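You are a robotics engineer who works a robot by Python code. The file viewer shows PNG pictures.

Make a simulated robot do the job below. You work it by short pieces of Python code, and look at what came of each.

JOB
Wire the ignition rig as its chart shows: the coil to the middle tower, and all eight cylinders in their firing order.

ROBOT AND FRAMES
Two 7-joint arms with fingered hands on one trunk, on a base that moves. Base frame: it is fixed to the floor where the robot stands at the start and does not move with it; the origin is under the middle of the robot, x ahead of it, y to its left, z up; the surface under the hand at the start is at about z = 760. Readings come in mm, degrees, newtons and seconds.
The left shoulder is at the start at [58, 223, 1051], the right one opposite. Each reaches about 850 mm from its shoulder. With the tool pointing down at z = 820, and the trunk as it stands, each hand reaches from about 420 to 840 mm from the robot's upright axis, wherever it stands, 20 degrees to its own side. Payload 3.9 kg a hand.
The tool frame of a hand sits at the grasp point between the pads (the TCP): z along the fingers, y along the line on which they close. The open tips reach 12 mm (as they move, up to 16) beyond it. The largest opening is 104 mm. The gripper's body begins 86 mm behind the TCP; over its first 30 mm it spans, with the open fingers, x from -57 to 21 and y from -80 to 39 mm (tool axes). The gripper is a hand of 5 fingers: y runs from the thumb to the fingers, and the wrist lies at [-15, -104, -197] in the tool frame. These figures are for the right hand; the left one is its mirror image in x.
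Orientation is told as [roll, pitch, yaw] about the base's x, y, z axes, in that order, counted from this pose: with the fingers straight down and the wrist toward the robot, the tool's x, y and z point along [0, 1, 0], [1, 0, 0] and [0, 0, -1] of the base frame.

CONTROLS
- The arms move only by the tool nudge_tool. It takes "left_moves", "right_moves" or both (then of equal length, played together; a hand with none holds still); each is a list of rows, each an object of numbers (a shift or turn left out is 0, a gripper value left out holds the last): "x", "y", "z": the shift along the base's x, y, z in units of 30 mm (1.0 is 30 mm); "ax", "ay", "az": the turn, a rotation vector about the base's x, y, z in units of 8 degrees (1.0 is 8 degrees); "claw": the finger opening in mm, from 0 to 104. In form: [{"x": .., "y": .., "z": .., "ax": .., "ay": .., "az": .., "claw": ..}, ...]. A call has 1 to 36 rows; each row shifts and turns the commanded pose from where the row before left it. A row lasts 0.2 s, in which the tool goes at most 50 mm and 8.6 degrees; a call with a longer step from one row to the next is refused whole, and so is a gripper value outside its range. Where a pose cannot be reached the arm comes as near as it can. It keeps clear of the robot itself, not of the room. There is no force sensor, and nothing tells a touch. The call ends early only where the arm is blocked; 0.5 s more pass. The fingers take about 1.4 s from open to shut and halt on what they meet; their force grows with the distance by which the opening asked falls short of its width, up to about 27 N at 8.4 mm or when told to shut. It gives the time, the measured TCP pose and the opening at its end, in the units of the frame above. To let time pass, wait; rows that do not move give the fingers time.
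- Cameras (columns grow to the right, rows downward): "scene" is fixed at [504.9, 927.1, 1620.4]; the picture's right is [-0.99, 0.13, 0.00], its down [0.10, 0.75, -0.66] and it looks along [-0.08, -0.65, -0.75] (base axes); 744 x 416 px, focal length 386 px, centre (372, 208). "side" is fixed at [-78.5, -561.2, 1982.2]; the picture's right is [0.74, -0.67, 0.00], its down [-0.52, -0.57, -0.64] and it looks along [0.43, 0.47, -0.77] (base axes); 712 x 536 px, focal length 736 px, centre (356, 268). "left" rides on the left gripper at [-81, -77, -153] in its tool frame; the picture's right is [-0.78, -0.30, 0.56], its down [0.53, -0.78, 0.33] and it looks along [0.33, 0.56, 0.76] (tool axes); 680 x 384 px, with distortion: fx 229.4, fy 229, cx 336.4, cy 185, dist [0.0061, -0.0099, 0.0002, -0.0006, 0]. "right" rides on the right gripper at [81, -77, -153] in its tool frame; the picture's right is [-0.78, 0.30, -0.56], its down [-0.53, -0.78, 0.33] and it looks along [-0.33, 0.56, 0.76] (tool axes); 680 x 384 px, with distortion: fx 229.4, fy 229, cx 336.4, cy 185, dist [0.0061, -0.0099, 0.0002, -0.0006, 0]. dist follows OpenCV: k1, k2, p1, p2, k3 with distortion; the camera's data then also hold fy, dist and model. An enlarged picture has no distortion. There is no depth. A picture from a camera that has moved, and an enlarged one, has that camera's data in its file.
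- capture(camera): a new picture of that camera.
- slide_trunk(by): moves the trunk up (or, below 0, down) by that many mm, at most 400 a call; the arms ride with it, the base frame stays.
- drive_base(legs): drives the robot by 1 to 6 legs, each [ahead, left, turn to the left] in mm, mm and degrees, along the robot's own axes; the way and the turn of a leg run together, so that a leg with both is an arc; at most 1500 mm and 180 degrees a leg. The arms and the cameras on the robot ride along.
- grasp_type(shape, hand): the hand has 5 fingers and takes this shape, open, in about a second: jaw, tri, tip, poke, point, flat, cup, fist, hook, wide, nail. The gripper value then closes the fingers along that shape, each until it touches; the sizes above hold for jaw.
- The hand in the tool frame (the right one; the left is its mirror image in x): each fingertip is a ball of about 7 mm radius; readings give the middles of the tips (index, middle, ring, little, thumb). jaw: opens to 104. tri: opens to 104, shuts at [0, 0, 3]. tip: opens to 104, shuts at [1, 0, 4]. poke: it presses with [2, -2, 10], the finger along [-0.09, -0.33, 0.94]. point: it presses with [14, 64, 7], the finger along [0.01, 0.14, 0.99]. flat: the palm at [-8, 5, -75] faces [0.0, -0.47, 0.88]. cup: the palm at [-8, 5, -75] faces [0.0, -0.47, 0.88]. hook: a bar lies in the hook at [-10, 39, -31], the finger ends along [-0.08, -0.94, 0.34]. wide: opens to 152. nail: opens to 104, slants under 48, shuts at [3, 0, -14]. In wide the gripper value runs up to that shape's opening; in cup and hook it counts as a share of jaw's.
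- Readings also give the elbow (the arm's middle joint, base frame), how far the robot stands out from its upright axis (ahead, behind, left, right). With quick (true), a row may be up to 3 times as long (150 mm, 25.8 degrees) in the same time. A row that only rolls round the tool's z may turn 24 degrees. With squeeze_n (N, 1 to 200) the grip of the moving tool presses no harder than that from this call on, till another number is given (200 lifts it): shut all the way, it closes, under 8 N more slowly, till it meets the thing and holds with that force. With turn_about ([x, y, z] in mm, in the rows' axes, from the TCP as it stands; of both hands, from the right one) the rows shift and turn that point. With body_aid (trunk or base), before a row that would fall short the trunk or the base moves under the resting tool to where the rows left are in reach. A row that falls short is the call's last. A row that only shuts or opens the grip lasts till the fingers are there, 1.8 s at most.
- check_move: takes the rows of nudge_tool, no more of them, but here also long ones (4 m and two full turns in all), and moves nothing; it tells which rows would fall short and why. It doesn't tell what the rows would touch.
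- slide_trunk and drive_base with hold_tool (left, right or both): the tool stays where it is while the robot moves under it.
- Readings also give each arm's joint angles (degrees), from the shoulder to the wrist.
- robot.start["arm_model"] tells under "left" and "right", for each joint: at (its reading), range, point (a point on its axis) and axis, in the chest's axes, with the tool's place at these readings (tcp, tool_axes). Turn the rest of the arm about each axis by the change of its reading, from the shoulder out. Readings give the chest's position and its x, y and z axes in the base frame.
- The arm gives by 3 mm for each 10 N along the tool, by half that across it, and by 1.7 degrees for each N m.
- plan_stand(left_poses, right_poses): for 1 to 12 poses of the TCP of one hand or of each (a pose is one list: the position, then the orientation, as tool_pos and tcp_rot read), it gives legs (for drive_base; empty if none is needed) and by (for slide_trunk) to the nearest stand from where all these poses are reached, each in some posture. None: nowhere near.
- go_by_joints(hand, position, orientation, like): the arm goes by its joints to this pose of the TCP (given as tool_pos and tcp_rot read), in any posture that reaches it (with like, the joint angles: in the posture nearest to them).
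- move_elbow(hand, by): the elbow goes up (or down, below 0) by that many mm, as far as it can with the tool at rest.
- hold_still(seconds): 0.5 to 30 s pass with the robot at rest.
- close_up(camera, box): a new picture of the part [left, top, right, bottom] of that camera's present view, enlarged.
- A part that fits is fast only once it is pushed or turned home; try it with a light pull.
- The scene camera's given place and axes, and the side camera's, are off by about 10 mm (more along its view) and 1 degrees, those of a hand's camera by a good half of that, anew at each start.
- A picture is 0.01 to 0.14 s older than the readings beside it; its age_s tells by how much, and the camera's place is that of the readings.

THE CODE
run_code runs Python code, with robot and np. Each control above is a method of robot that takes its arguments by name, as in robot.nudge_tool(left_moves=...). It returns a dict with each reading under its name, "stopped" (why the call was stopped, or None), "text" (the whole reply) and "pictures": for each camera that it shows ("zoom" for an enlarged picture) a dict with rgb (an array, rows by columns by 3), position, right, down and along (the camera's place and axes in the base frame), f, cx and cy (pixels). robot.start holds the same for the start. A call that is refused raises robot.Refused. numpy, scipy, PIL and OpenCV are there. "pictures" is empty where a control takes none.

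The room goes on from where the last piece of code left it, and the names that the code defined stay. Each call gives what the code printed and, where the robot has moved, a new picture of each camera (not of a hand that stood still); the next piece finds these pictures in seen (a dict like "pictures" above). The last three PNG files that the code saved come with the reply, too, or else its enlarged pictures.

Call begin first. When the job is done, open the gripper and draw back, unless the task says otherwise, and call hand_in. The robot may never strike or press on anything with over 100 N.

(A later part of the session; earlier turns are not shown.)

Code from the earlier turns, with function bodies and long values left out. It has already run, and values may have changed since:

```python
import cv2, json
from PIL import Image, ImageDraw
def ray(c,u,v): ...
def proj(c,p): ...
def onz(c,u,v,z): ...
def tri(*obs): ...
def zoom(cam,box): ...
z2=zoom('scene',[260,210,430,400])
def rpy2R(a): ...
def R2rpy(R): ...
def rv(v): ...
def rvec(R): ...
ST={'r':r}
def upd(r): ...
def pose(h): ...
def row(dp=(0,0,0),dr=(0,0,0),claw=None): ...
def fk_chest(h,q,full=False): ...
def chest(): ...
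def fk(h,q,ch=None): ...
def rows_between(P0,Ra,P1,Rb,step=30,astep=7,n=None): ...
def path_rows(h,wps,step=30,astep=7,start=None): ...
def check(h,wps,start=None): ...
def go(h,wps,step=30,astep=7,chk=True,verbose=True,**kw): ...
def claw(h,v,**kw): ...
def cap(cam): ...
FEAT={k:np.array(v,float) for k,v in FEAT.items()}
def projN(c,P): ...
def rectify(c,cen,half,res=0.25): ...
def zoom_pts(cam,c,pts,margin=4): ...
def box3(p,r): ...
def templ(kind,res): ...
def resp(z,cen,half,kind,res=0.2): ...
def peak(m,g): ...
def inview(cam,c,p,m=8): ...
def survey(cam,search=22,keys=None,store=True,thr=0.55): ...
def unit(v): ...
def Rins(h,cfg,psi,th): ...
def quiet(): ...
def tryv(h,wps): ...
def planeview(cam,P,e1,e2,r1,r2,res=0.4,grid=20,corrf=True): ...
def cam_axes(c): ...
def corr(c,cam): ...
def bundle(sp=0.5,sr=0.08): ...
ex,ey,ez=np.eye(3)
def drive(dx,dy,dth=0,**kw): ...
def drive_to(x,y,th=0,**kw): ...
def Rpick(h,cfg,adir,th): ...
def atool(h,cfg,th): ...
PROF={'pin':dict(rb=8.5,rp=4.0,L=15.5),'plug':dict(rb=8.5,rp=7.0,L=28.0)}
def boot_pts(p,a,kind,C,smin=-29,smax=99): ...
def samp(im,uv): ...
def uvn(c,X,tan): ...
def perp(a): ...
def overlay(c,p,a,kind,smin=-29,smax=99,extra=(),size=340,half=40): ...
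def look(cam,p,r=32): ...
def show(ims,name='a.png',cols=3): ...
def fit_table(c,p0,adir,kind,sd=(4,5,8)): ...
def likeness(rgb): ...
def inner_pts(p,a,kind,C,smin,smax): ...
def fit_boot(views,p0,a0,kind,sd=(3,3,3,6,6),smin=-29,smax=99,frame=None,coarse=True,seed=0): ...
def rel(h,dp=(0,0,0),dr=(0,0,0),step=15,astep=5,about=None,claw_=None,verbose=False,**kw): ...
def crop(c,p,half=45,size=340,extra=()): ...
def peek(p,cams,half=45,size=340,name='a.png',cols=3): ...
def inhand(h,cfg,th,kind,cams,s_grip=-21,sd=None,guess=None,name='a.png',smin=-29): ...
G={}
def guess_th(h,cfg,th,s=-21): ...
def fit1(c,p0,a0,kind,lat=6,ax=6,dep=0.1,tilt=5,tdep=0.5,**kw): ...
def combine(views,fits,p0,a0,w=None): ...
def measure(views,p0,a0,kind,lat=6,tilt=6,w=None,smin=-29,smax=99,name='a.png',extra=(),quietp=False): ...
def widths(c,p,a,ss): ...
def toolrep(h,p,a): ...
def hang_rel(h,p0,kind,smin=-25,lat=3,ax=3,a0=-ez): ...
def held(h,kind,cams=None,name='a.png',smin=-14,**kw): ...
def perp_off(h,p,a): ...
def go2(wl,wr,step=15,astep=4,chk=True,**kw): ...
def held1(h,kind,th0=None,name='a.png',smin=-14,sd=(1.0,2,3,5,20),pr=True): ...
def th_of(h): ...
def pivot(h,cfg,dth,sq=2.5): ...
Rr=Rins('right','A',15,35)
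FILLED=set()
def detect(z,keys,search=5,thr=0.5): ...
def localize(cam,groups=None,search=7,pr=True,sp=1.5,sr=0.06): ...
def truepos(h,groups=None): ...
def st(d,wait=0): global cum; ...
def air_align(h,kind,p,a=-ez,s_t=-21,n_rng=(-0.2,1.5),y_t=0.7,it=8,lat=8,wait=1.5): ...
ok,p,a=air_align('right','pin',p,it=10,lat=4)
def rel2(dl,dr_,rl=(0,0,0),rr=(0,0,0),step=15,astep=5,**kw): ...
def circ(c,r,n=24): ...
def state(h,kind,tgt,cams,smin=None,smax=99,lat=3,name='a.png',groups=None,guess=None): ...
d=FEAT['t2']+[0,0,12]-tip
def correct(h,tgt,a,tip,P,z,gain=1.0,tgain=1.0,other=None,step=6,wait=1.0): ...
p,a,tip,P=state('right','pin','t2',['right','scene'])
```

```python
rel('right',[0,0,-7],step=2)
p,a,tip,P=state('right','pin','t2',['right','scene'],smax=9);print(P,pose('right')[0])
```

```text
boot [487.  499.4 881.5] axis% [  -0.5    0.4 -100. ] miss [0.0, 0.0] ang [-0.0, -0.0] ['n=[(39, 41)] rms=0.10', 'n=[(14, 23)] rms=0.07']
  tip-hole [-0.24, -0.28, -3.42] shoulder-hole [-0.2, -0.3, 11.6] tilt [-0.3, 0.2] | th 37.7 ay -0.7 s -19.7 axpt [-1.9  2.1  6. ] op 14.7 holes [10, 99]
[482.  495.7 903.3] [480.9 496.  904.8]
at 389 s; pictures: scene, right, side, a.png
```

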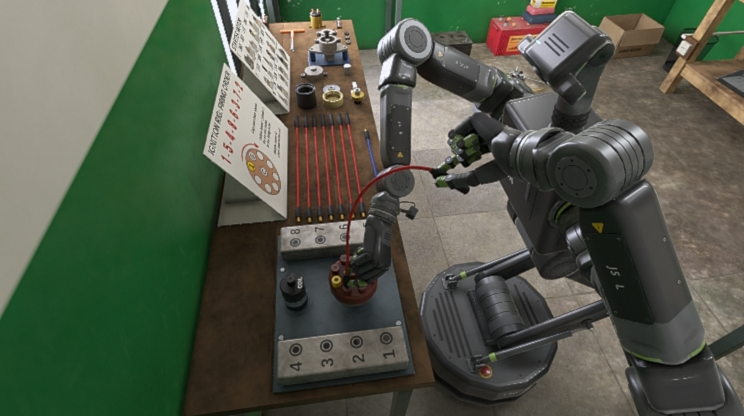

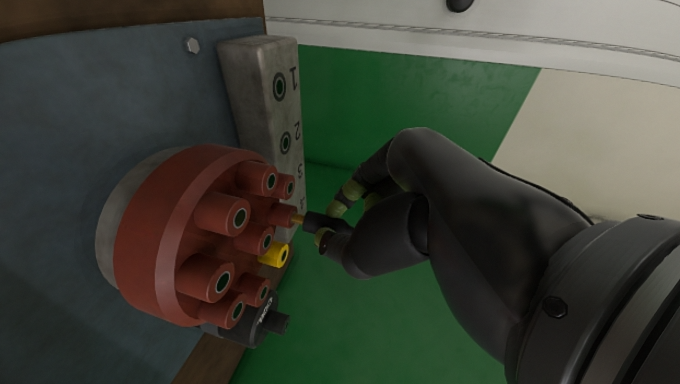

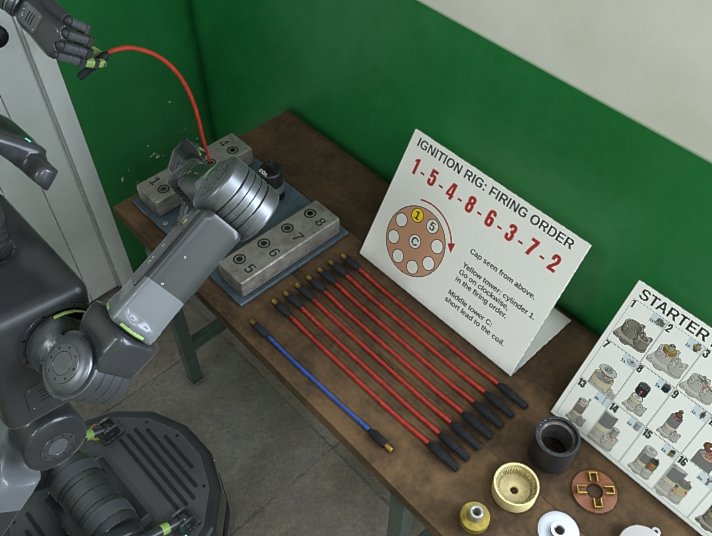

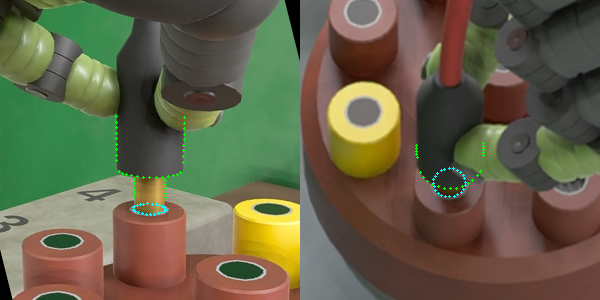

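```python
def gap(h,kind,tgt,g0,groups=None,cam=None,size=200):
    cam=cam or h
    fx,x,n=localize(cam,groups,pr=False) if cam in('left','right') else (lambda z:z,np.zeros(6),0)
    p0=FEAT[tgt]+[0,0,g0];c=fx(look(cam,p0,34))
    p,a,info=fit1(c,p0,-ez,kind,lat=0.7,ax=2.5,dep=0.1,tilt=2,tdep=0.3,smin=-14,smax=max(0,g0-5))
    P,R=pose(h);P=P+(x[:3] if cam==h else 0);s=(P+3.5*R[:,2]-p)@a
    g=(p-FEAT[tgt]);print(f"  gap {g[2]:.2f} lat {g[:2].round(1).tolist()} tilt {np.degrees(a[:2]).round(1).tolist()} tcp z {P[2]:.1f} s {s:.1f} op {ST['r'][h+'_opening']} {info.split(' x')[0]} holes {n}")
    return g[2],overlay(c,p,a,kind,half=32,size=size,smin=-14,smax=max(0,g0-5))
g=11.6;ims=[]
for i in range(5):
    rel('right',[0,0,-3],step=1.5);g,im=gap('right','pin','t2',max(g-2.5,0.5));ims.append(im)
show(ims,cols=6)
```

```text
gap 9.99 lat [-0.1, 0.2] tilt [0.3, -0.4] tcp z 903.0 s -21.0 op 13.1 n=[(31, 33)] rms=0.09 holes 10
  gap 7.86 lat [-0.1, 0.2] tilt [0.4, -0.5] tcp z 898.8 s -18.9 op 12.0 n=[(30, 31)] rms=0.11 holes 10
  gap 6.15 lat [-0.2, 0.3] tilt [0.8, -1.0] tcp z 898.2 s -20.0 op 12.0 n=[(28, 31)] rms=0.07 holes 10
  gap 5.38 lat [-0.2, 0.3] tilt [0.8, -0.9] tcp z 895.8 s -18.4 op 12.0 n=[(29, 31)] rms=0.10 holes 10
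  gap 4.60 lat [-0.2, 0.2] tilt [0.8, -0.9] tcp z 895.6 s -19.0 op 12.0 n=[(26, 31)] rms=0.07 holes 10
at 393 s; pictures: scene, right, side, a.png
```

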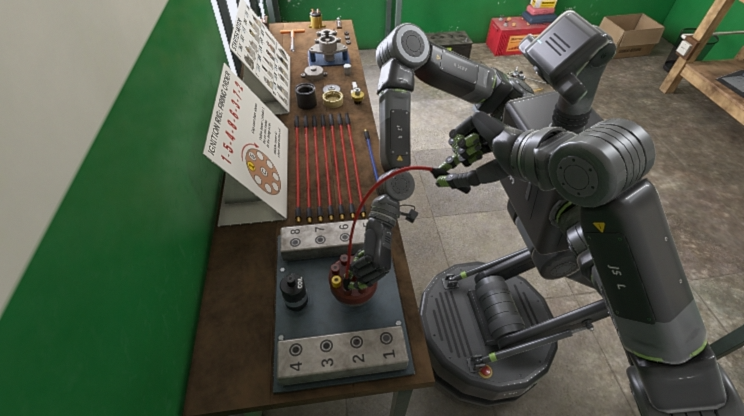

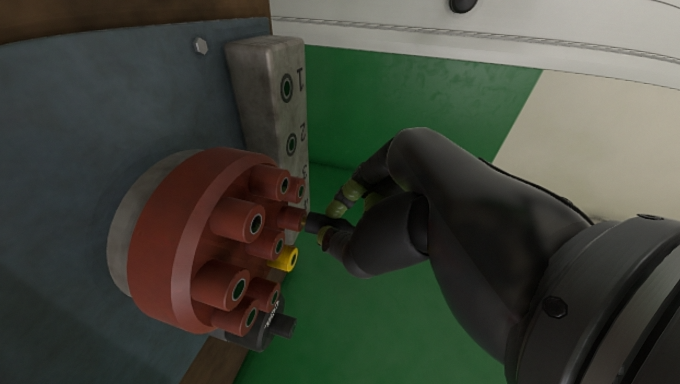

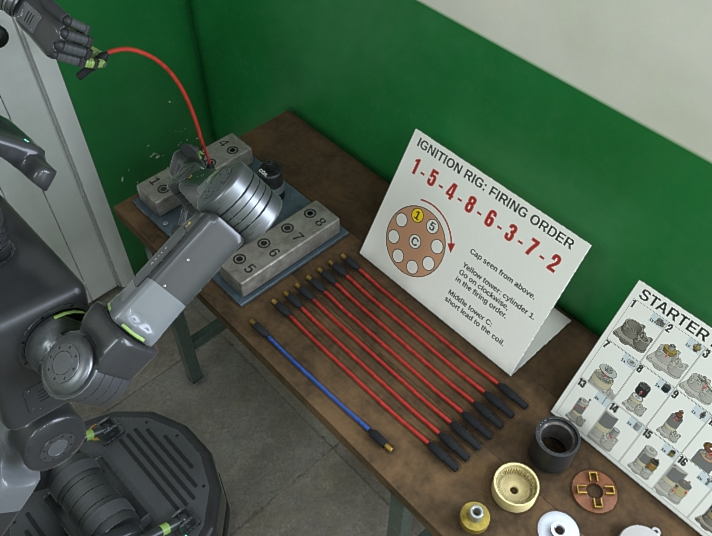

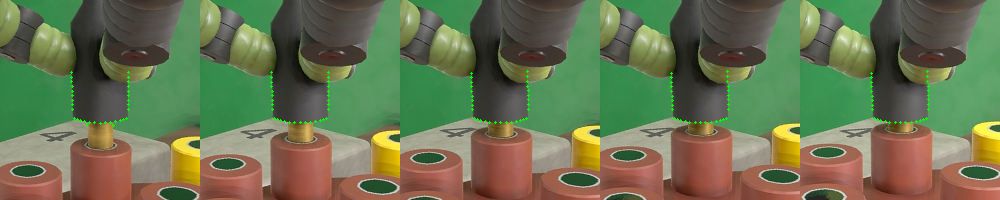

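```python
print(ST['r']['right_tool_pos'],ST['r']['right_tcp_rot'],ST['r']['right_fingertips'])
ims=[]
for i in range(3):
    rel('right',[0,0,-2.5],step=1.5);g,im=gap('right','pin','t2',max(g-1.5,0.5));ims.append(im);print(ST['r']['right_tool_pos'],ST['r']['right_tcp_rot'])
    if g<1: break
show(ims,cols=6)
```

```text
[480.5, 496.9, 895.4] [-52.6, -1.2, 105.0] [[1.1, 11.6, 2.2], [-7.5, -1.8, -59.0], [-24.7, -3.9, -65.2], [-37.1, -4.8, -70.7], [-0.5, -9.9, 2.1]]
  gap 3.99 lat [-0.3, 0.3] tilt [0.8, -0.9] tcp z 895.5 s -19.5 op 12.0 n=[(27, 31)] rms=0.09 holes 10
[480.0, 496.7, 895.0] [-52.7, -1.1, 104.9]
  gap -0.55 lat [-0.3, 0.3] tilt [-0.1, 0.1] tcp z 890.3 s -18.8 op 12.0 n=[(30, 31)] rms=0.13 holes 10
[479.4, 498.2, 890.5] [-52.5, -1.0, 104.8]
at 394 s; pictures: scene, right, side, a.png
```

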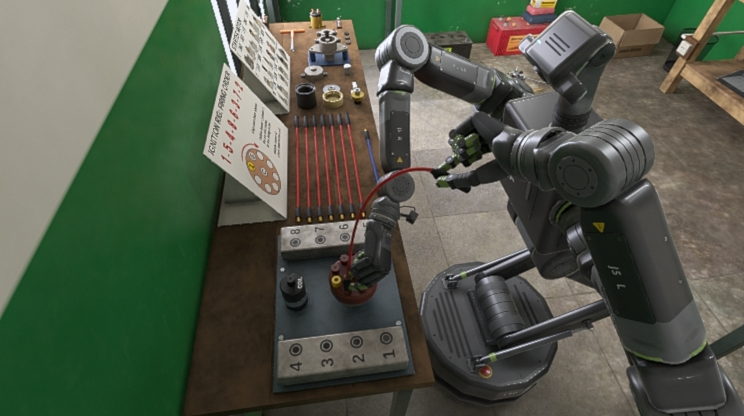

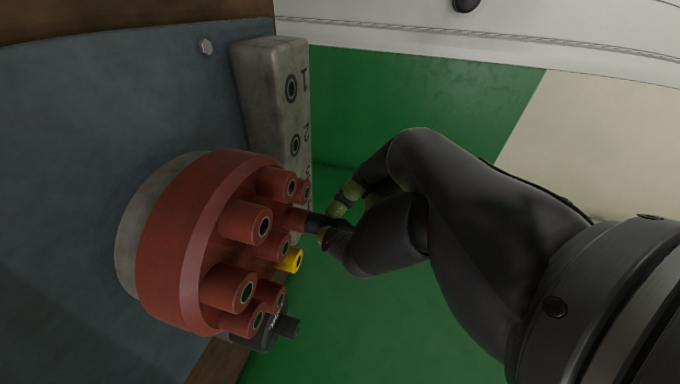

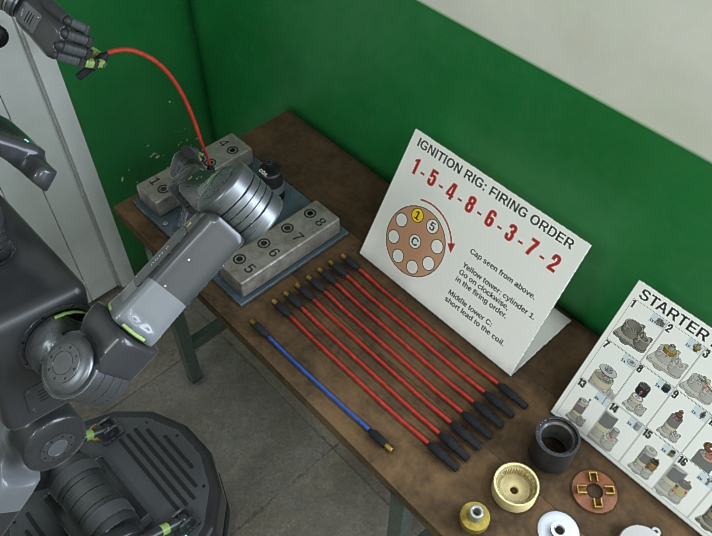

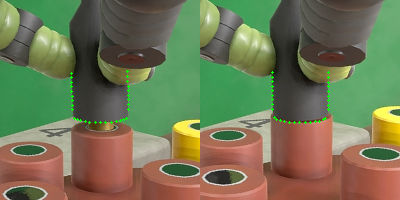

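```python
ims=[]
rel('right',[0,0,7],step=2.5);g,im=gap('right','pin','t2',0.0);ims.append(im);print(ST['r']['right_tool_pos'],ST['r']['right_tcp_rot'])
rel('right',[0,0,3.5],step=2);g,im=gap('right','pin','t2',0.0);ims.append(im);print(ST['r']['right_tool_pos'],ST['r']['right_tcp_rot'])
rel('right',[0,0,-3.5],step=2)
print(claw('right',24))
P,R=pose('right');rel('right',-45*unit([R[0,2],R[1,2],0])+[0,0,10],step=10)
FILLED.add('t2')
g,im=gap('right','pin','t2',0.0);ims.append(im)
g,im=gap('right','pin','t2',0.0,cam='scene');ims.append(im)
show(ims,cols=6)
```

```text
gap -0.57 lat [-0.1, 0.1] tilt [-0.3, 0.2] tcp z 894.1 s -22.6 op 12.0 n=[(29, 31)] rms=0.08 holes 10
[479.6, 497.0, 893.6] [-52.0, -1.0, 104.9]
  gap -0.59 lat [0.2, -0.2] tilt [-0.4, 0.4] tcp z 893.2 s -21.7 op 11.3 n=[(29, 31)] rms=0.10 holes 10
[480.8, 497.4, 893.6] [-51.8, -0.7, 105.0]
24.2
  gap -0.55 lat [0.2, -0.3] tilt [-0.2, 0.3] tcp z 901.1 s -29.5 op 24.3 n=[(27, 31)] rms=0.10 holes 11
  gap -1.31 lat [0.1, -0.0] tilt [-2.0, 0.1] tcp z 901.0 s -28.6 op 24.3 n=[(31, 31)] rms=0.14 holes 0
at 401 s; pictures: scene, right, side, a.png
```

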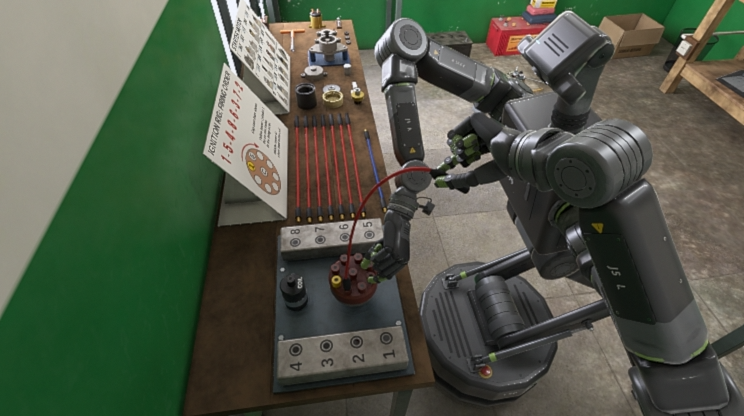

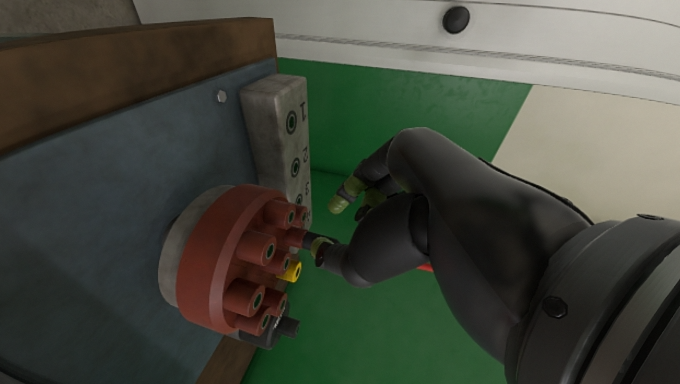

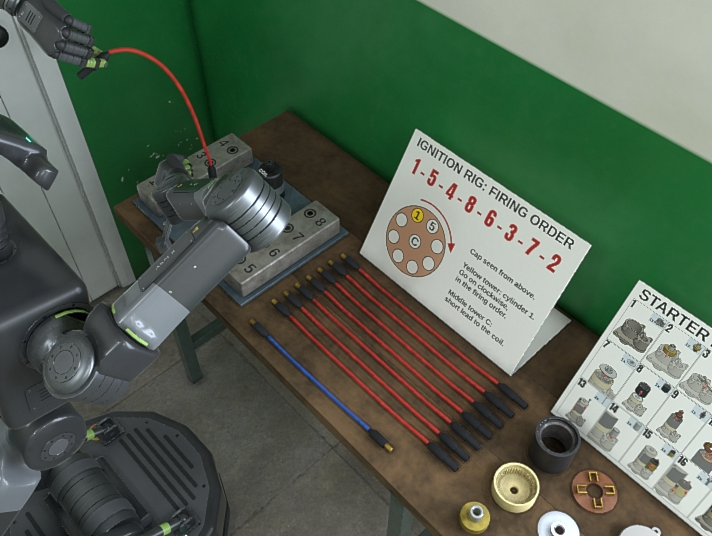

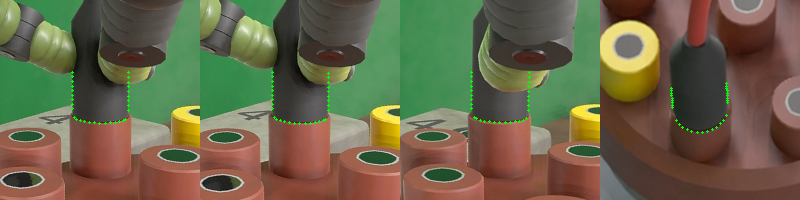

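```python
go('right',[([390,440,960],None)])
wp=[([380,620,1130],Rins('left','A',-25,25)),([440,640,1010],Rins('left','A',-30,5)),([476,608,915],Rins('left','A',-35,-6))]
print(check('left',wp+[([479,601,855],None),([479,601,840],Rins('left','A',-35,30))]))
go('left',wp,step=12,astep=3)
p,a,im=held1('left','plug')
peek(p,['right','scene','side'],70,330,name='b.png')
```

```text
right at [389.8 439.7 959. ] [-51.9  -0.9 105. ] err [-0.2 -0.3 -1. ] [-0.   0.1  0. ] q [141.3, 16.8, -122.0, 128.4, 22.8, -29.0, 47.5] elb [267.8, 45.7, 1258.4]
(True, 'every row is in reach\nleft fingertips at the last pose, as now bent (base frame): [[474.0, 589.0, 836.0], [441.0, 629.0, 876.0], [444.0, 629.0, 894.0], [446.0, 629.0, 907.0], [488.0, 611.0, 837.0]]')
left at [475.9 606.7 915.5] [  96.1    0.2 -124.9] err [-0.1 -1.3  0.5] [ 0.1 -0.2  0.1] q [28.1, 21.3, 23.0, 95.7, 109.8, -92.3, -152.4] elb [128.6, 695.2, 771.1]
  t 410.6 op 13.9 n=[(65, 71)] rms=0.09 left in tool: shoulder [-20.3   2.    3.8] th -5.0 ay 7.2 grip s -20.3 axis pt [-0.3 -0.6  5.5]
at 411 s; pictures: scene, right, left, side, a.png, b.png
```

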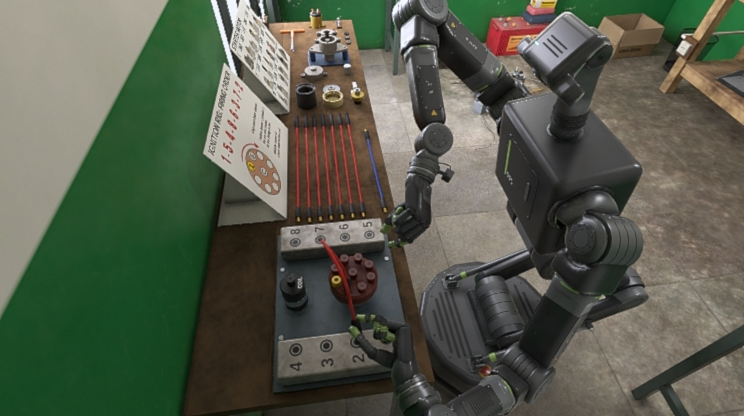

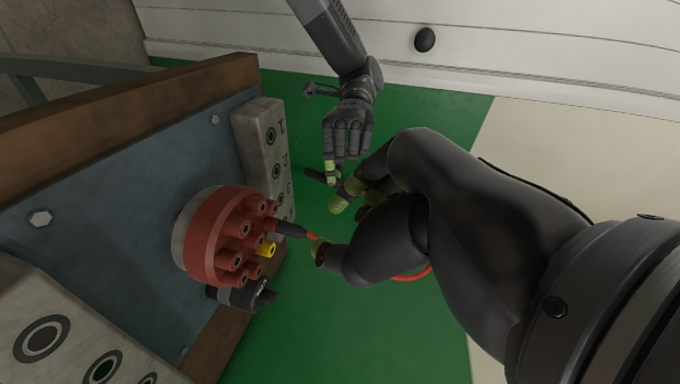

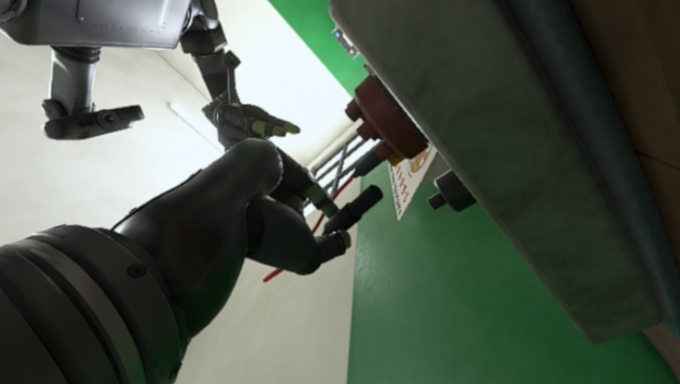

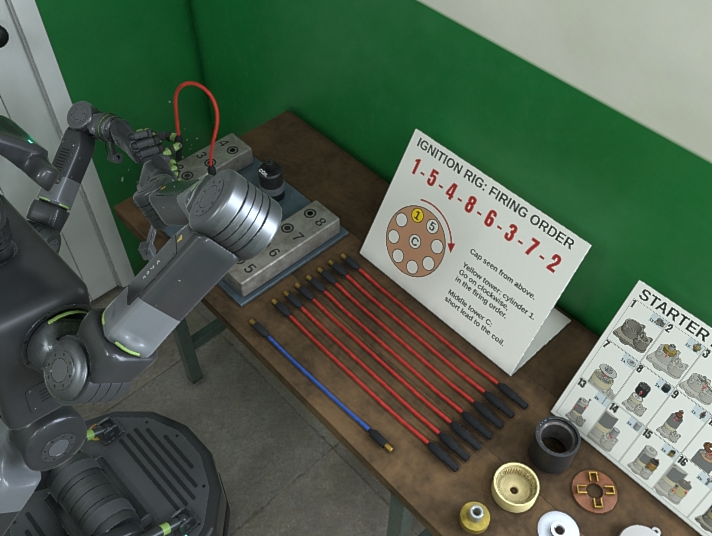

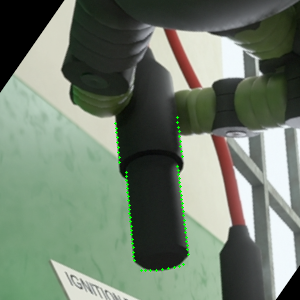

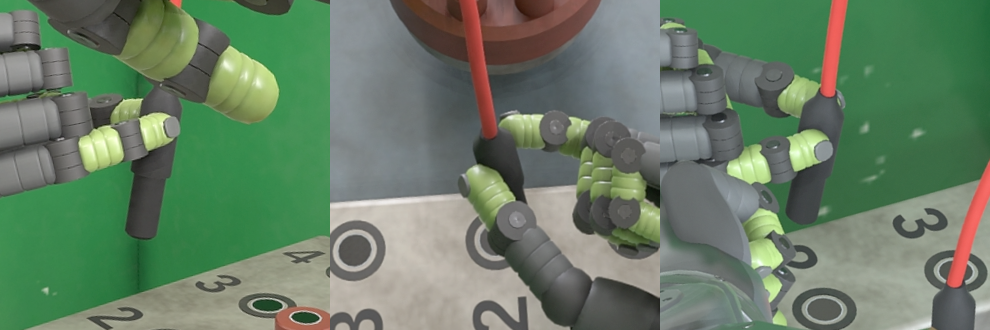

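```python
def state(h,kind,tgt,cams,smin=None,smax=99,lat=3,name='a.png',groups=None,guess=None,w=None):
    fx={c:(localize(c,groups,pr=False) if c in('left','right') else (lambda z:z,np.zeros(6),99)) for c in set(cams+[h])}
    P,R=pose(h);x=fx[h][1];P=P+x[:3];R=rv(x[3:])@R;pt,at=G[h];p0,a0=guess or (P+R@pt,R@at)
    vs=[fx[c][0](look(c,p0+(8 if kind=='plug' else 0)*a0,38)) for c in cams];smin=smin or [-14 if c==h else -8 for c in cams]
    ex_=[circ(FEAT[tgt],4.3 if tgt[0]!='w' else 7.5)]
    if len(vs)==1:
        p,a,info=fit1(vs[0],p0,a0,kind,lat=lat,ax=lat,dep=1.5,tilt=4,tdep=2,smin=smin[0],smax=smax);print('  ',info)
        if name: show([overlay(vs[0],p,a,kind,half=40,size=300,smin=smin[0],smax=smax,extra=ex_)],name)
    else: p,a,fits=measure(vs,p0,a0,kind,lat=lat,tilt=4,smin=smin,smax=smax,name=name,extra=ex_,w=w or [(3 if fx[c][2]>0 else 0.1) if c in('left','right') else 1 for c in cams])
    tip=p+(PROF[kind]['L']-0.3)*a;pt=R.T@(p-P);at=R.T@a;G[h]=(pt,at);s=(np.array([0,0,3.5])-pt)@at
    print(f"  tip-hole {np.round(tip-FEAT[tgt],2).tolist()} shoulder-hole {np.round(p-FEAT[tgt],1).tolist()} tilt {np.round(np.degrees(a[:2]),1).tolist()} | th {th_of(h):.1f} ay {np.degrees(at[1]):.1f} s {s:.1f} axpt {pt+s*at} op {ST['r'][h+'_opening']} holes {[fx[c][2] for c in cams]}")
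    return p,a,tip,P
p,a,tip,P=state('left','plug','w2',['right','side','left'])
correct('left','w2',a,tip,P,14,step=8)
print(ST['r']['left_tool_pos'],ST['r']['left_tcp_rot'],ST['r']['left_elbow'],ST['r']['left_joint angles'])
p,a,tip,P=state('left','plug','w2',['right','side','left'])
```

```text
boot [476.9 608.5 890.4] axis% [-14.1   8.6 -98.6] miss [0.1, 0.1, 2.3] ang [0.1, -0.3, -0.2] ['n=[(57, 59)] rms=0.15', 'n=[(47, 55)] rms=0.21', 'n=[(68, 71)] rms=0.15']
  tip-hole [-6.19, 9.56, 48.08] shoulder-hole [-2.2, 7.2, 75.7] tilt [-8.1, 4.9] | th -15.6 ay 0.8 s -25.7 axpt [-0.2 -2.3  4. ] op 13.9 holes [13, 99, 0]
[473.7, 602.7, 879.1] [105.5, 0.6, -125.0] [118.4, 666.3, 756.9] [25.3, 15.8, 25.0, 89.7, 112.2, -95.0, -167.7]
boot [477.8 601.8 855.7] axis% [ -2.   -3.9 -99.9] miss [0.3, 0.8, 1.3] ang [-0.0, 0.1, 0.2] ['n=[(55, 59)] rms=0.15', 'n=[(51, 57)] rms=0.28', 'n=[(26, 71)] rms=0.24']
  tip-hole [-1.9, -0.64, 13.04] shoulder-hole [-1.4, 0.5, 41.0] tilt [-1.1, -2.2] | th -15.1 ay 3.1 s -24.3 axpt [-0.2 -2.7  3.8] op 15.0 holes [13, 99, 0]
at 414 s; pictures: scene, left, side, a.png
```

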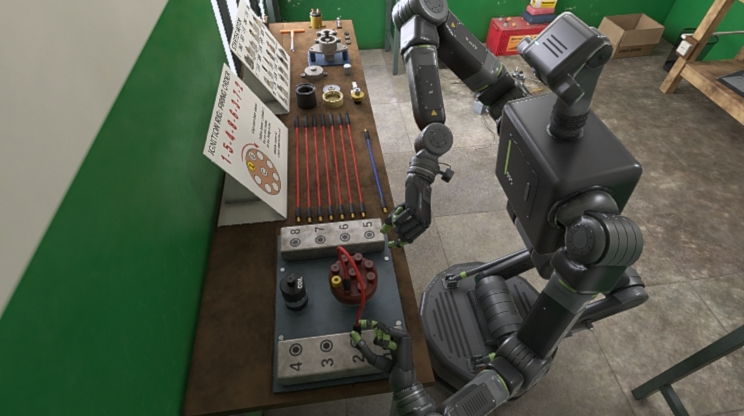

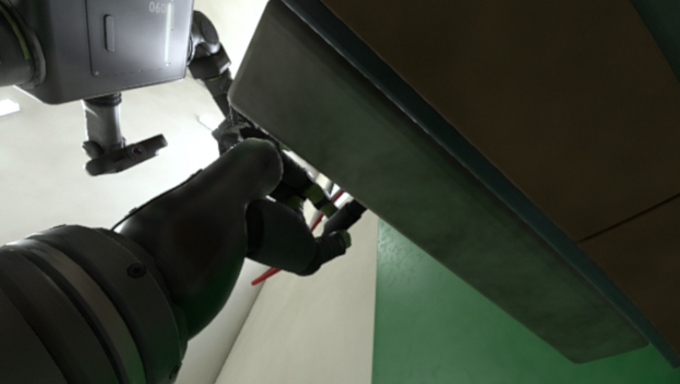

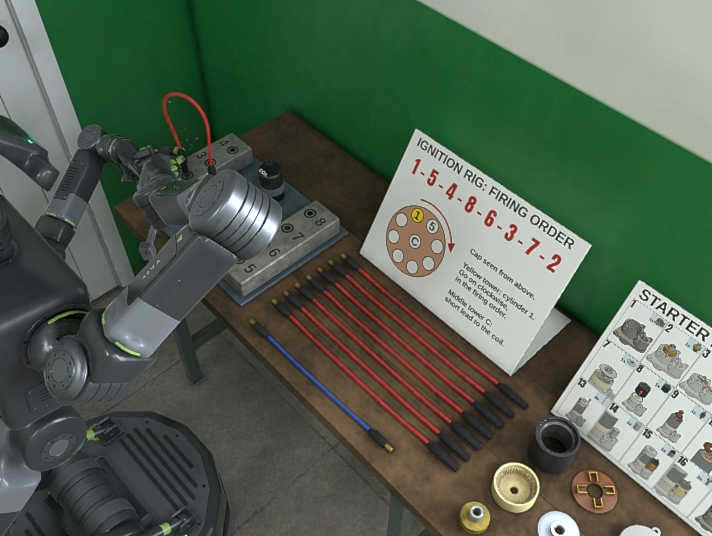

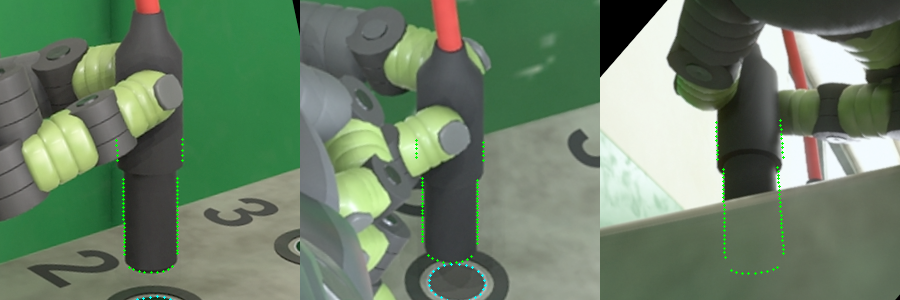

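```python
z2c=corr(z2,'scene')
print([onz(z2c,u,v,814.5).round().tolist() for u,v in[(225,288),(497,255),(224,370),(510,335),(232,40),(452,19),(232,92),(459,72)]])
print([onz(z2c,u,v,768).round().tolist() for u,v in[(215,398),(524,357)]],[onz(z2c,u,v,760).round().tolist() for u,v in[(567,376),(285,408)]])
correct('left','w2',a,tip,P,3,step=4)
p,a,tip,P=state('left','plug','w2',['right','side'])
```

```text
[[646.0, 579.0, 814.0], [376.0, 580.0, 814.0], [645.0, 656.0, 814.0], [379.0, 659.0, 814.0], [645.0, 269.0, 814.0], [375.0, 270.0, 814.0], [643.0, 346.0, 814.0], [379.0, 351.0, 814.0]]
[[661.0, 665.0, 768.0], [362.0, 666.0, 768.0]] [[323.0, 687.0, 760.0], [596.0, 680.0, 760.0]]
boot [476.3 596.7 848.7] axis% [ -1.9  -4.1 -99.9] miss [0.2, 0.6] ang [0.0, -0.0] ['n=[(55, 59)] rms=0.25', 'n=[(49, 57)] rms=0.28']
  tip-hole [-3.38, -5.76, 6.05] shoulder-hole [-2.8, -4.6, 34.0] tilt [-1.1, -2.4] | th -14.6 ay 5.5 s -23.1 axpt [-0.2  1.2  4.7] op 14.9 holes [13, 99]
at 416 s; pictures: scene, left, side, a.png
```

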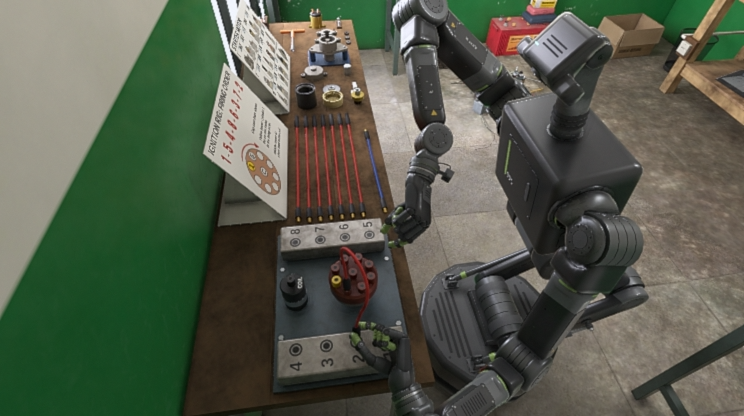

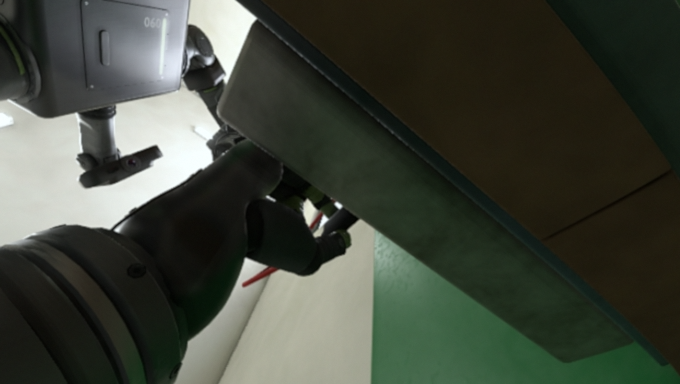

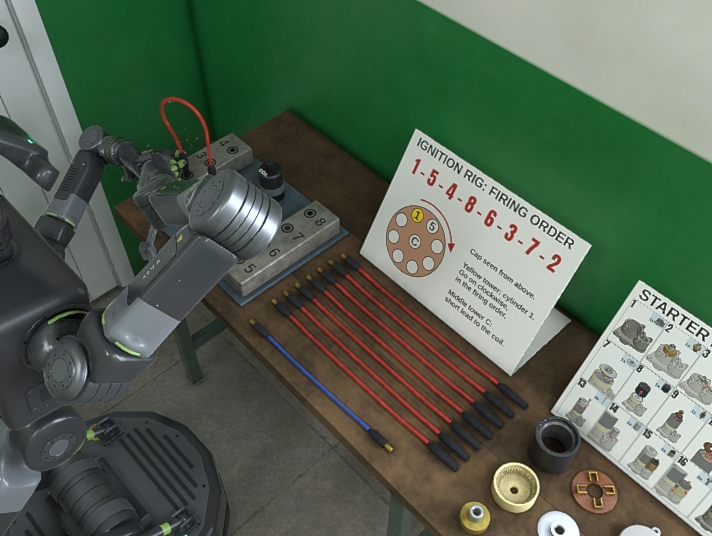

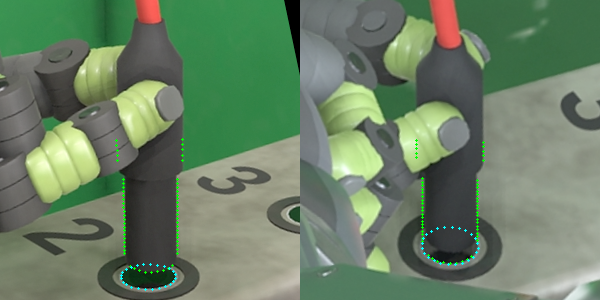

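```python
print(ST['r']['left_tool_pos'],ST['r']['left_tcp_rot'],ST['r']['left_joint angles'])
fxr,x,n=localize('right',pr=False)
p0=FEAT['w2']+[0,0,31.5];ims=[];vs=[];fits=[]
for cam,kw in [('right',dict(smin=-8)),('left',dict(smin=-26,smax=2)),('scene',dict(smin=-29)),('side',dict(smin=-8))]:
    c=look(cam,p0,38);c=fxr(c) if cam=='right' else c
    f=fit1(c,p0,-ez,'plug',lat=2,ax=2,tilt=3,**kw);print(cam,f[0]-FEAT['w2'],f[1]*57,f[2],'view dir',unit(p0-c['position']));vs.append(c);fits.append(f)
    ims.append(overlay(c,f[0],f[1],'plug',half=40,size=300,extra=[circ(FEAT['w2'],7.5)],**kw))
show(ims,cols=4)
```

```text
[473.7, 601.4, 870.8] [105.0, 2.9, -125.0] [25.3, 16.1, 24.4, 88.7, 110.9, -95.7, -170.3]
right [ 1.4  0.6 31.5] [  2.9   3.1 -56.8] n=[(55, 59)] rms=0.19 x=[-0.6 -0.   0.  -0.3 -4.2] view dir [ 0.6  0.7 -0.4]
left [-0.6 -0.3 31.5] [  0.   -0.1 -57. ] n=[(26, 36)] rms=0.15 x=[-0.7 -0.  -0.   0.  -0.1] view dir [ 0.3 -0.8  0.5]
scene [-0.8 -0.1 36.2] [  0.   -0.3 -57. ] n=[(46, 71)] rms=0.22 x=[-0.8 -0.  -4.7  0.  -0.3] view dir [-0.  -0.4 -0.9]
side [ 0.  -0.  27.8] [ -0.   0. -57.] n=[(51, 55)] rms=0.26 x=[-0.1 -0.   3.7  0.  -0. ] view dir [ 0.3  0.7 -0.7]
at 416 s; pictures: a.png
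```

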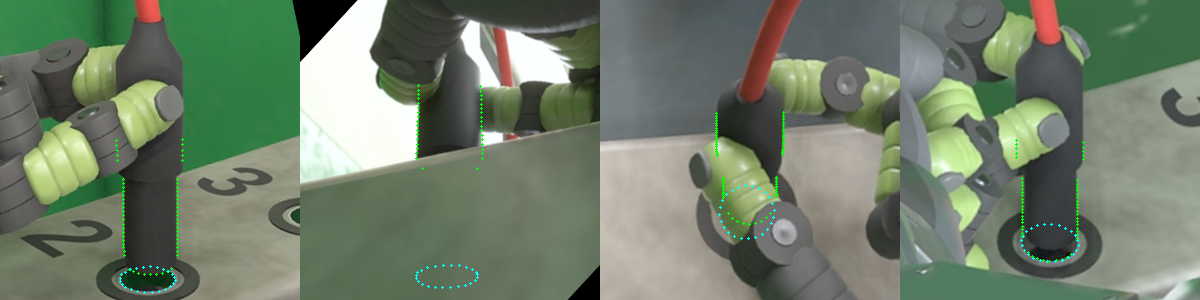

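```python
pp=FEAT['w2']+[-0.8,-1.7,31.5]
def widths(c,p,a,ss):
    v=c['position']-p;e1=unit(v-(v@a)*a);e2=np.cross(a,e1);o=np.arange(-10.5,10.5,0.05);im=cv2.GaussianBlur(c['rgb'].astype(np.float32),(0,0),0.7);out=[]
    for s in ss:
        pr=samp(im,projN(c,(p+s*a+o[:,None]*e2)[None]))[0];g=np.linalg.norm(pr[6:]-pr[:-6],axis=1);oo=o[3:-3]
        l=oo[oo<-2.5][g[oo<-2.5].argmax()];r=oo[oo>2.5][g[oo>2.5].argmax()];out.append((s,round(float(r-l),2),round(float(r+l)/2,2)))
    return out
print(widths(vs[0],pp,-ez,[-3,-1,3,6,10,14,18,22,25]));print(widths(vs[3],pp,-ez,[6,10,14,18]))
v=vs[0]['position']-pp;e1=unit(v*[1,1,0])
c=vs[0];a_=np.arange(-15,15,0.08);b_=np.arange(-8,38,0.08);A,B=np.meshgrid(a_,b_)
Image.fromarray((255*(samp(np.ascontiguousarray(c['rgb']),projN(c,pp+A[...,None]*np.cross(-ez,e1)-B[...,None]*ez))/255.)**0.6).astype(np.uint8)).save('b.png')
def combine(views,fits,p0,a0,w=None):
    A=np.eye(3)*1e-3;b=1e-3*np.asarray(p0,float);N=[];Ms=[]
    w=w or [1]*len(views)
    for c,(p,a,_),wi in zip(views,fits,w):
        d=unit(p-c['position']);n=unit(np.cross(d,a));m=np.cross(d,n)
        wa=0.3*(1-(d@a)**2)**2
        M=np.outer(n,n)+wa*np.outer(m,m);A+=wi*M;b+=wi*M@p;Ms.append((n,m,p));N.append(np.sqrt(wi)*np.cross(d,a))
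    p=np.linalg.solve(A,b);N=np.array(N);u,v=perp(unit(a0))
    B=np.stack([N@u,N@v],1);t=np.linalg.solve(B.T@B+1e-2*np.eye(2),-B.T@(N@unit(a0)));a=unit(unit(a0)+t[0]*u+t[1]*v)
    return p,a,[(round(float(n@(p-q)),1),round(float(m@(p-q)),1)) for n,m,q in Ms],[round(float(np.degrees(unit(n)@a)),1) for n in N]
def fit1(c,p0,a0,kind,lat=6,ax=6,dep=0.01,tilt=5,tdep=0.02,**kw):
    a0=unit(a0);v=c['position']-p0;e1=unit(v-(v@a0)*a0);e2=np.cross(a0,e1)
    return fit_boot([c],p0,a0,kind,sd=(lat,dep,ax,tilt,tdep),frame=(e2,e1),**kw)
```

```text
[(-3, 13.15, -2.37), (-1, 15.65, -1.07), (3, 13.9, -0.25), (6, 14.0, -0.25), (10, 13.85, -0.22), (14, 13.9, -0.25), (18, 13.9, -0.3), (22, 13.9, -0.3), (25, 16.45, 0.83)]
[(6, 15.55, 0.68), (10, 14.0, -0.1), (14, 13.7, -0.2), (18, 13.75, -0.17)]
at 416 s; pictures: b.png
```

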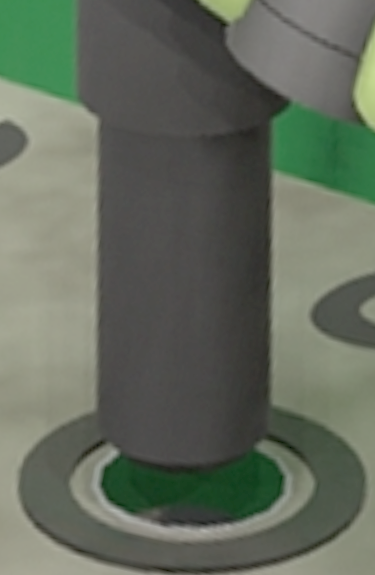

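```python
PROF['plug'].update(rp=6.95,L=28.0)
def quick(cams,tgt,kind,g0,smins,smaxs,name='a.png',lat=2,w=None,off=(0,0),size=280,a0=-ez,groups=None):
    p0=FEAT[tgt]+[off[0],off[1],g0];vs=[];fits=[];ww=[]
    for cam,s1,s2 in zip(cams,smins,smaxs):
        c=look(cam,p0-[0,0,5 if kind=='plug' else 0],38);wi=1
        if cam in('left','right'):
            fx,x,n=localize(cam,groups,pr=False);c=fx(c);wi=3 if n else 0.15
        vs.append(c);ww.append(wi);fits.append(fit1(c,p0,a0,kind,lat=lat,ax=lat,tilt=3,smin=s1,smax=s2))
    p,a,e,ea=combine(vs,fits,p0,a0,w or ww);tip=p+(PROF[kind]['L']-0.3)*a
    print(f"  tip-hole {np.round(tip-FEAT[tgt],2).tolist()} gap {(p-FEAT[tgt])[2]:.1f} tilt {np.round(np.degrees(a[:2]),1).tolist()} miss {e} {ea}",[f[2].split(' x')[0] for f in fits])
    if name: show([overlay(c,f[0],f[1],kind,half=40,size=size,smin=s1,smax=s2,extra=[circ(FEAT[tgt],7.5 if kind=='plug' else 4.3)]) for c,f,s1,s2 in zip(vs,fits,smins,smaxs)],name,cols=4)
    return p,a,tip
rel('left',[0.8,1.5,-1.5]);upd(robot.hold_still(seconds=1))
p,a,tip=quick(['right','scene','side'],'w2','plug',30,[-3,-29,-3],[99,10,24])
```

```text
tip-hole [1.06, 1.08, -0.3] gap 27.4 tilt [1.3, 0.8] miss [(0.0, 0.2), (0.0, -1.7), (-0.1, -1.4)] [-0.0, -0.1, 0.1] ['n=[(49, 53)] rms=0.11', 'n=[(36, 38)] rms=0.10', 'n=[(32, 36)] rms=0.13']
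at 417 s; pictures: scene, side, a.png
```

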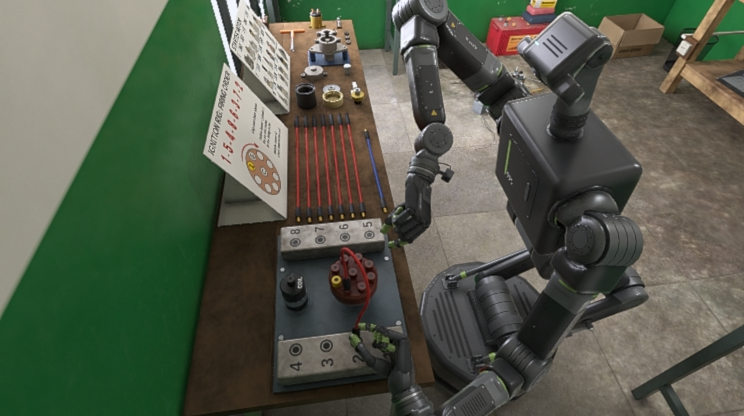

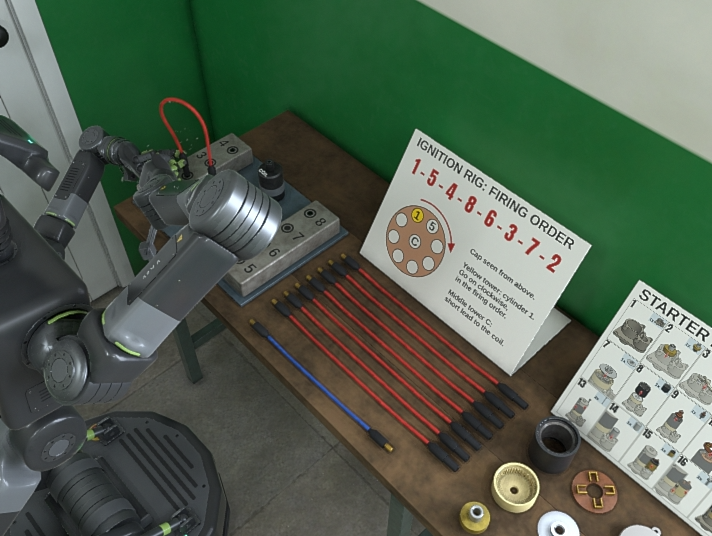

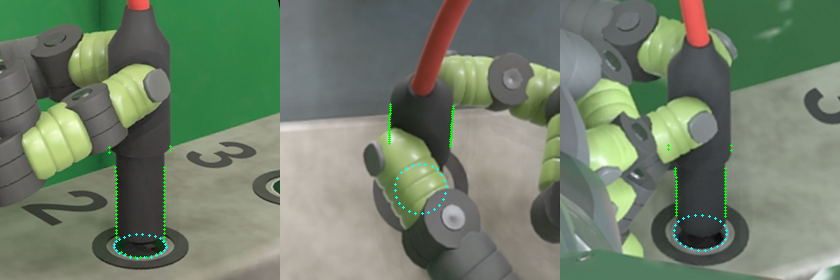

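```python
rel('left',[-0.5,-0.5,-1.5]);rel('left',[0,0,-6],step=1.5)
print(ST['r']['left_tool_pos'],ST['r']['left_tcp_rot'],ST['r']['left_joint angles'])
p,a,tip=quick(['right','scene','side'],'w2','plug',21,[-3,-29,-3],[16,10,14])
```

```text
[475.2, 602.4, 862.3] [105.1, 2.9, -125.1] [25.1, 16.0, 24.4, 87.3, 110.8, -96.2, -171.9]
  tip-hole [0.88, 0.18, -6.15] gap 21.5 tilt [2.9, 2.3] miss [(0.0, 0.0), (-0.0, 1.1), (-0.2, -0.3)] [-0.0, -0.2, 0.2] ['n=[(23, 26)] rms=0.05', 'n=[(26, 38)] rms=0.14', 'n=[(15, 18)] rms=0.12']
at 419 s; pictures: scene, left, side, a.png
```

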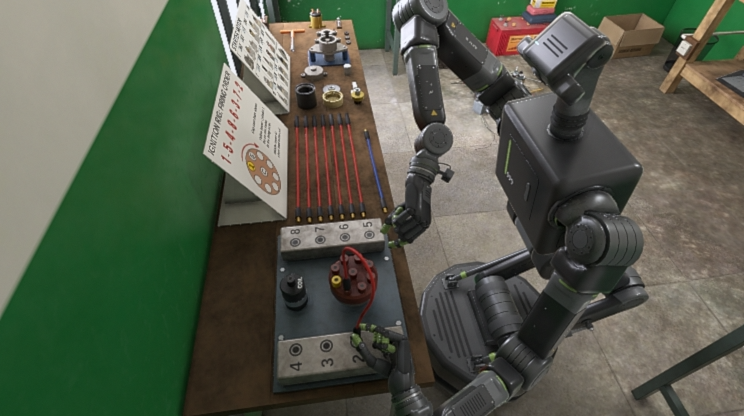

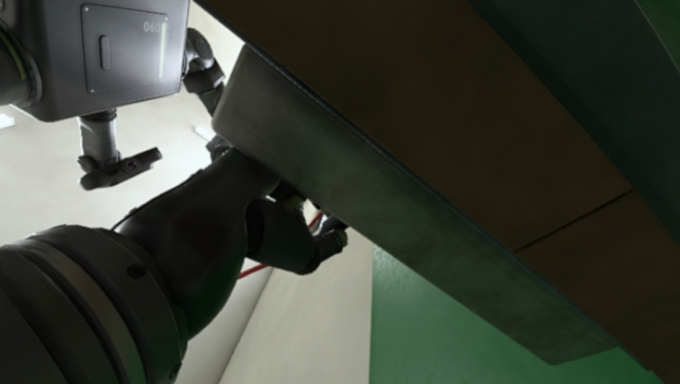

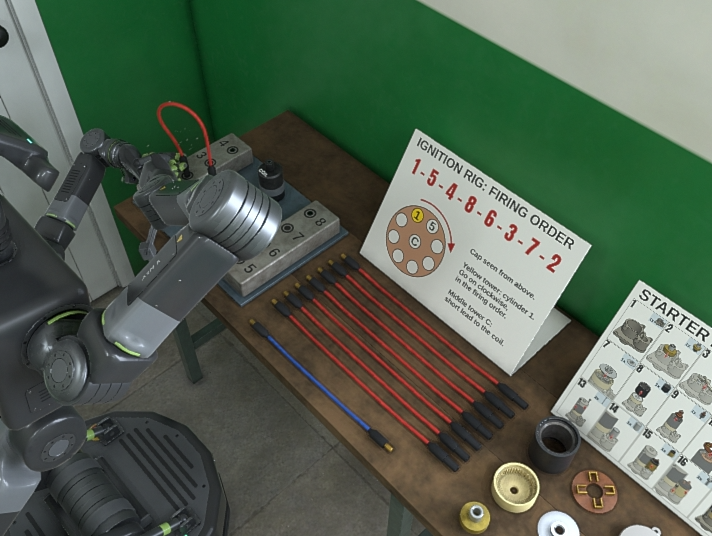

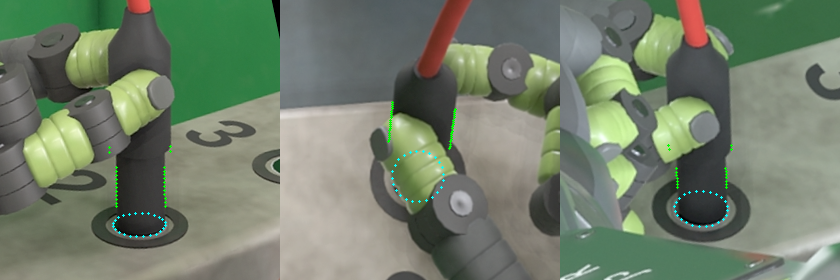

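```python
P,R=pose('left')
rel('left',[0.5,0.5,-3],-R[:,1]*12,astep=3,about=R[:,2]*3.8)
p,a,tip=quick(['right','scene','side'],'w2','plug',18,[-3,-29,-3],[13,10,11],name=None)
P,R=pose('left')
rel('left',[0,0,-4],-R[:,1]*26,astep=3,about=R[:,2]*3.8)
print(ST['r']['left_tool_pos'],ST['r']['left_tcp_rot'],ST['r']['left_joint angles'],ST['r']['left_elbow'],ST['r']['left_opening'])
p,a,tip=quick(['right','left','scene'],'w2','plug',14,[-3,-14,-29],[9,10,5])
P,R=pose('left');G['left']=(R.T@(p-P),R.T@a);toolrep('left',p,a)
```

```text
tip-hole [1.69, 2.43, -9.19] gap 18.3 tilt [4.2, 6.1] miss [(0.1, 0.0), (-0.2, 0.6), (-0.4, -0.2)] [-0.1, 0.7, 0.8] ['n=[(18, 22)] rms=0.06', 'n=[(25, 38)] rms=0.17', 'n=[(8, 14)] rms=0.23']
[477.8, 602.1, 856.9] [67.5, 3.0, -124.7] [30.7, 29.8, 12.4, 98.5, 96.3, -94.7, -133.5] [133.6, 735.0, 796.6] 11.3
  tip-hole [0.43, 0.55, -13.71] gap 14.0 tilt [-0.1, 2.0] miss [(0.0, -0.0), (-0.0, 0.0), (0.1, 0.4)] [-0.0, 0.0, -0.3] ['n=[(12, 14)] rms=0.13', 'n=[(33, 34)] rms=0.22', 'n=[(30, 38)] rms=0.13']
left in tool: shoulder [-25.3   1.4  12.8] th 21.3 ay 1.4 grip s -26.9 axis pt [-0.2  0.8  3. ]
at 424 s; pictures: scene, left, side, a.png
```

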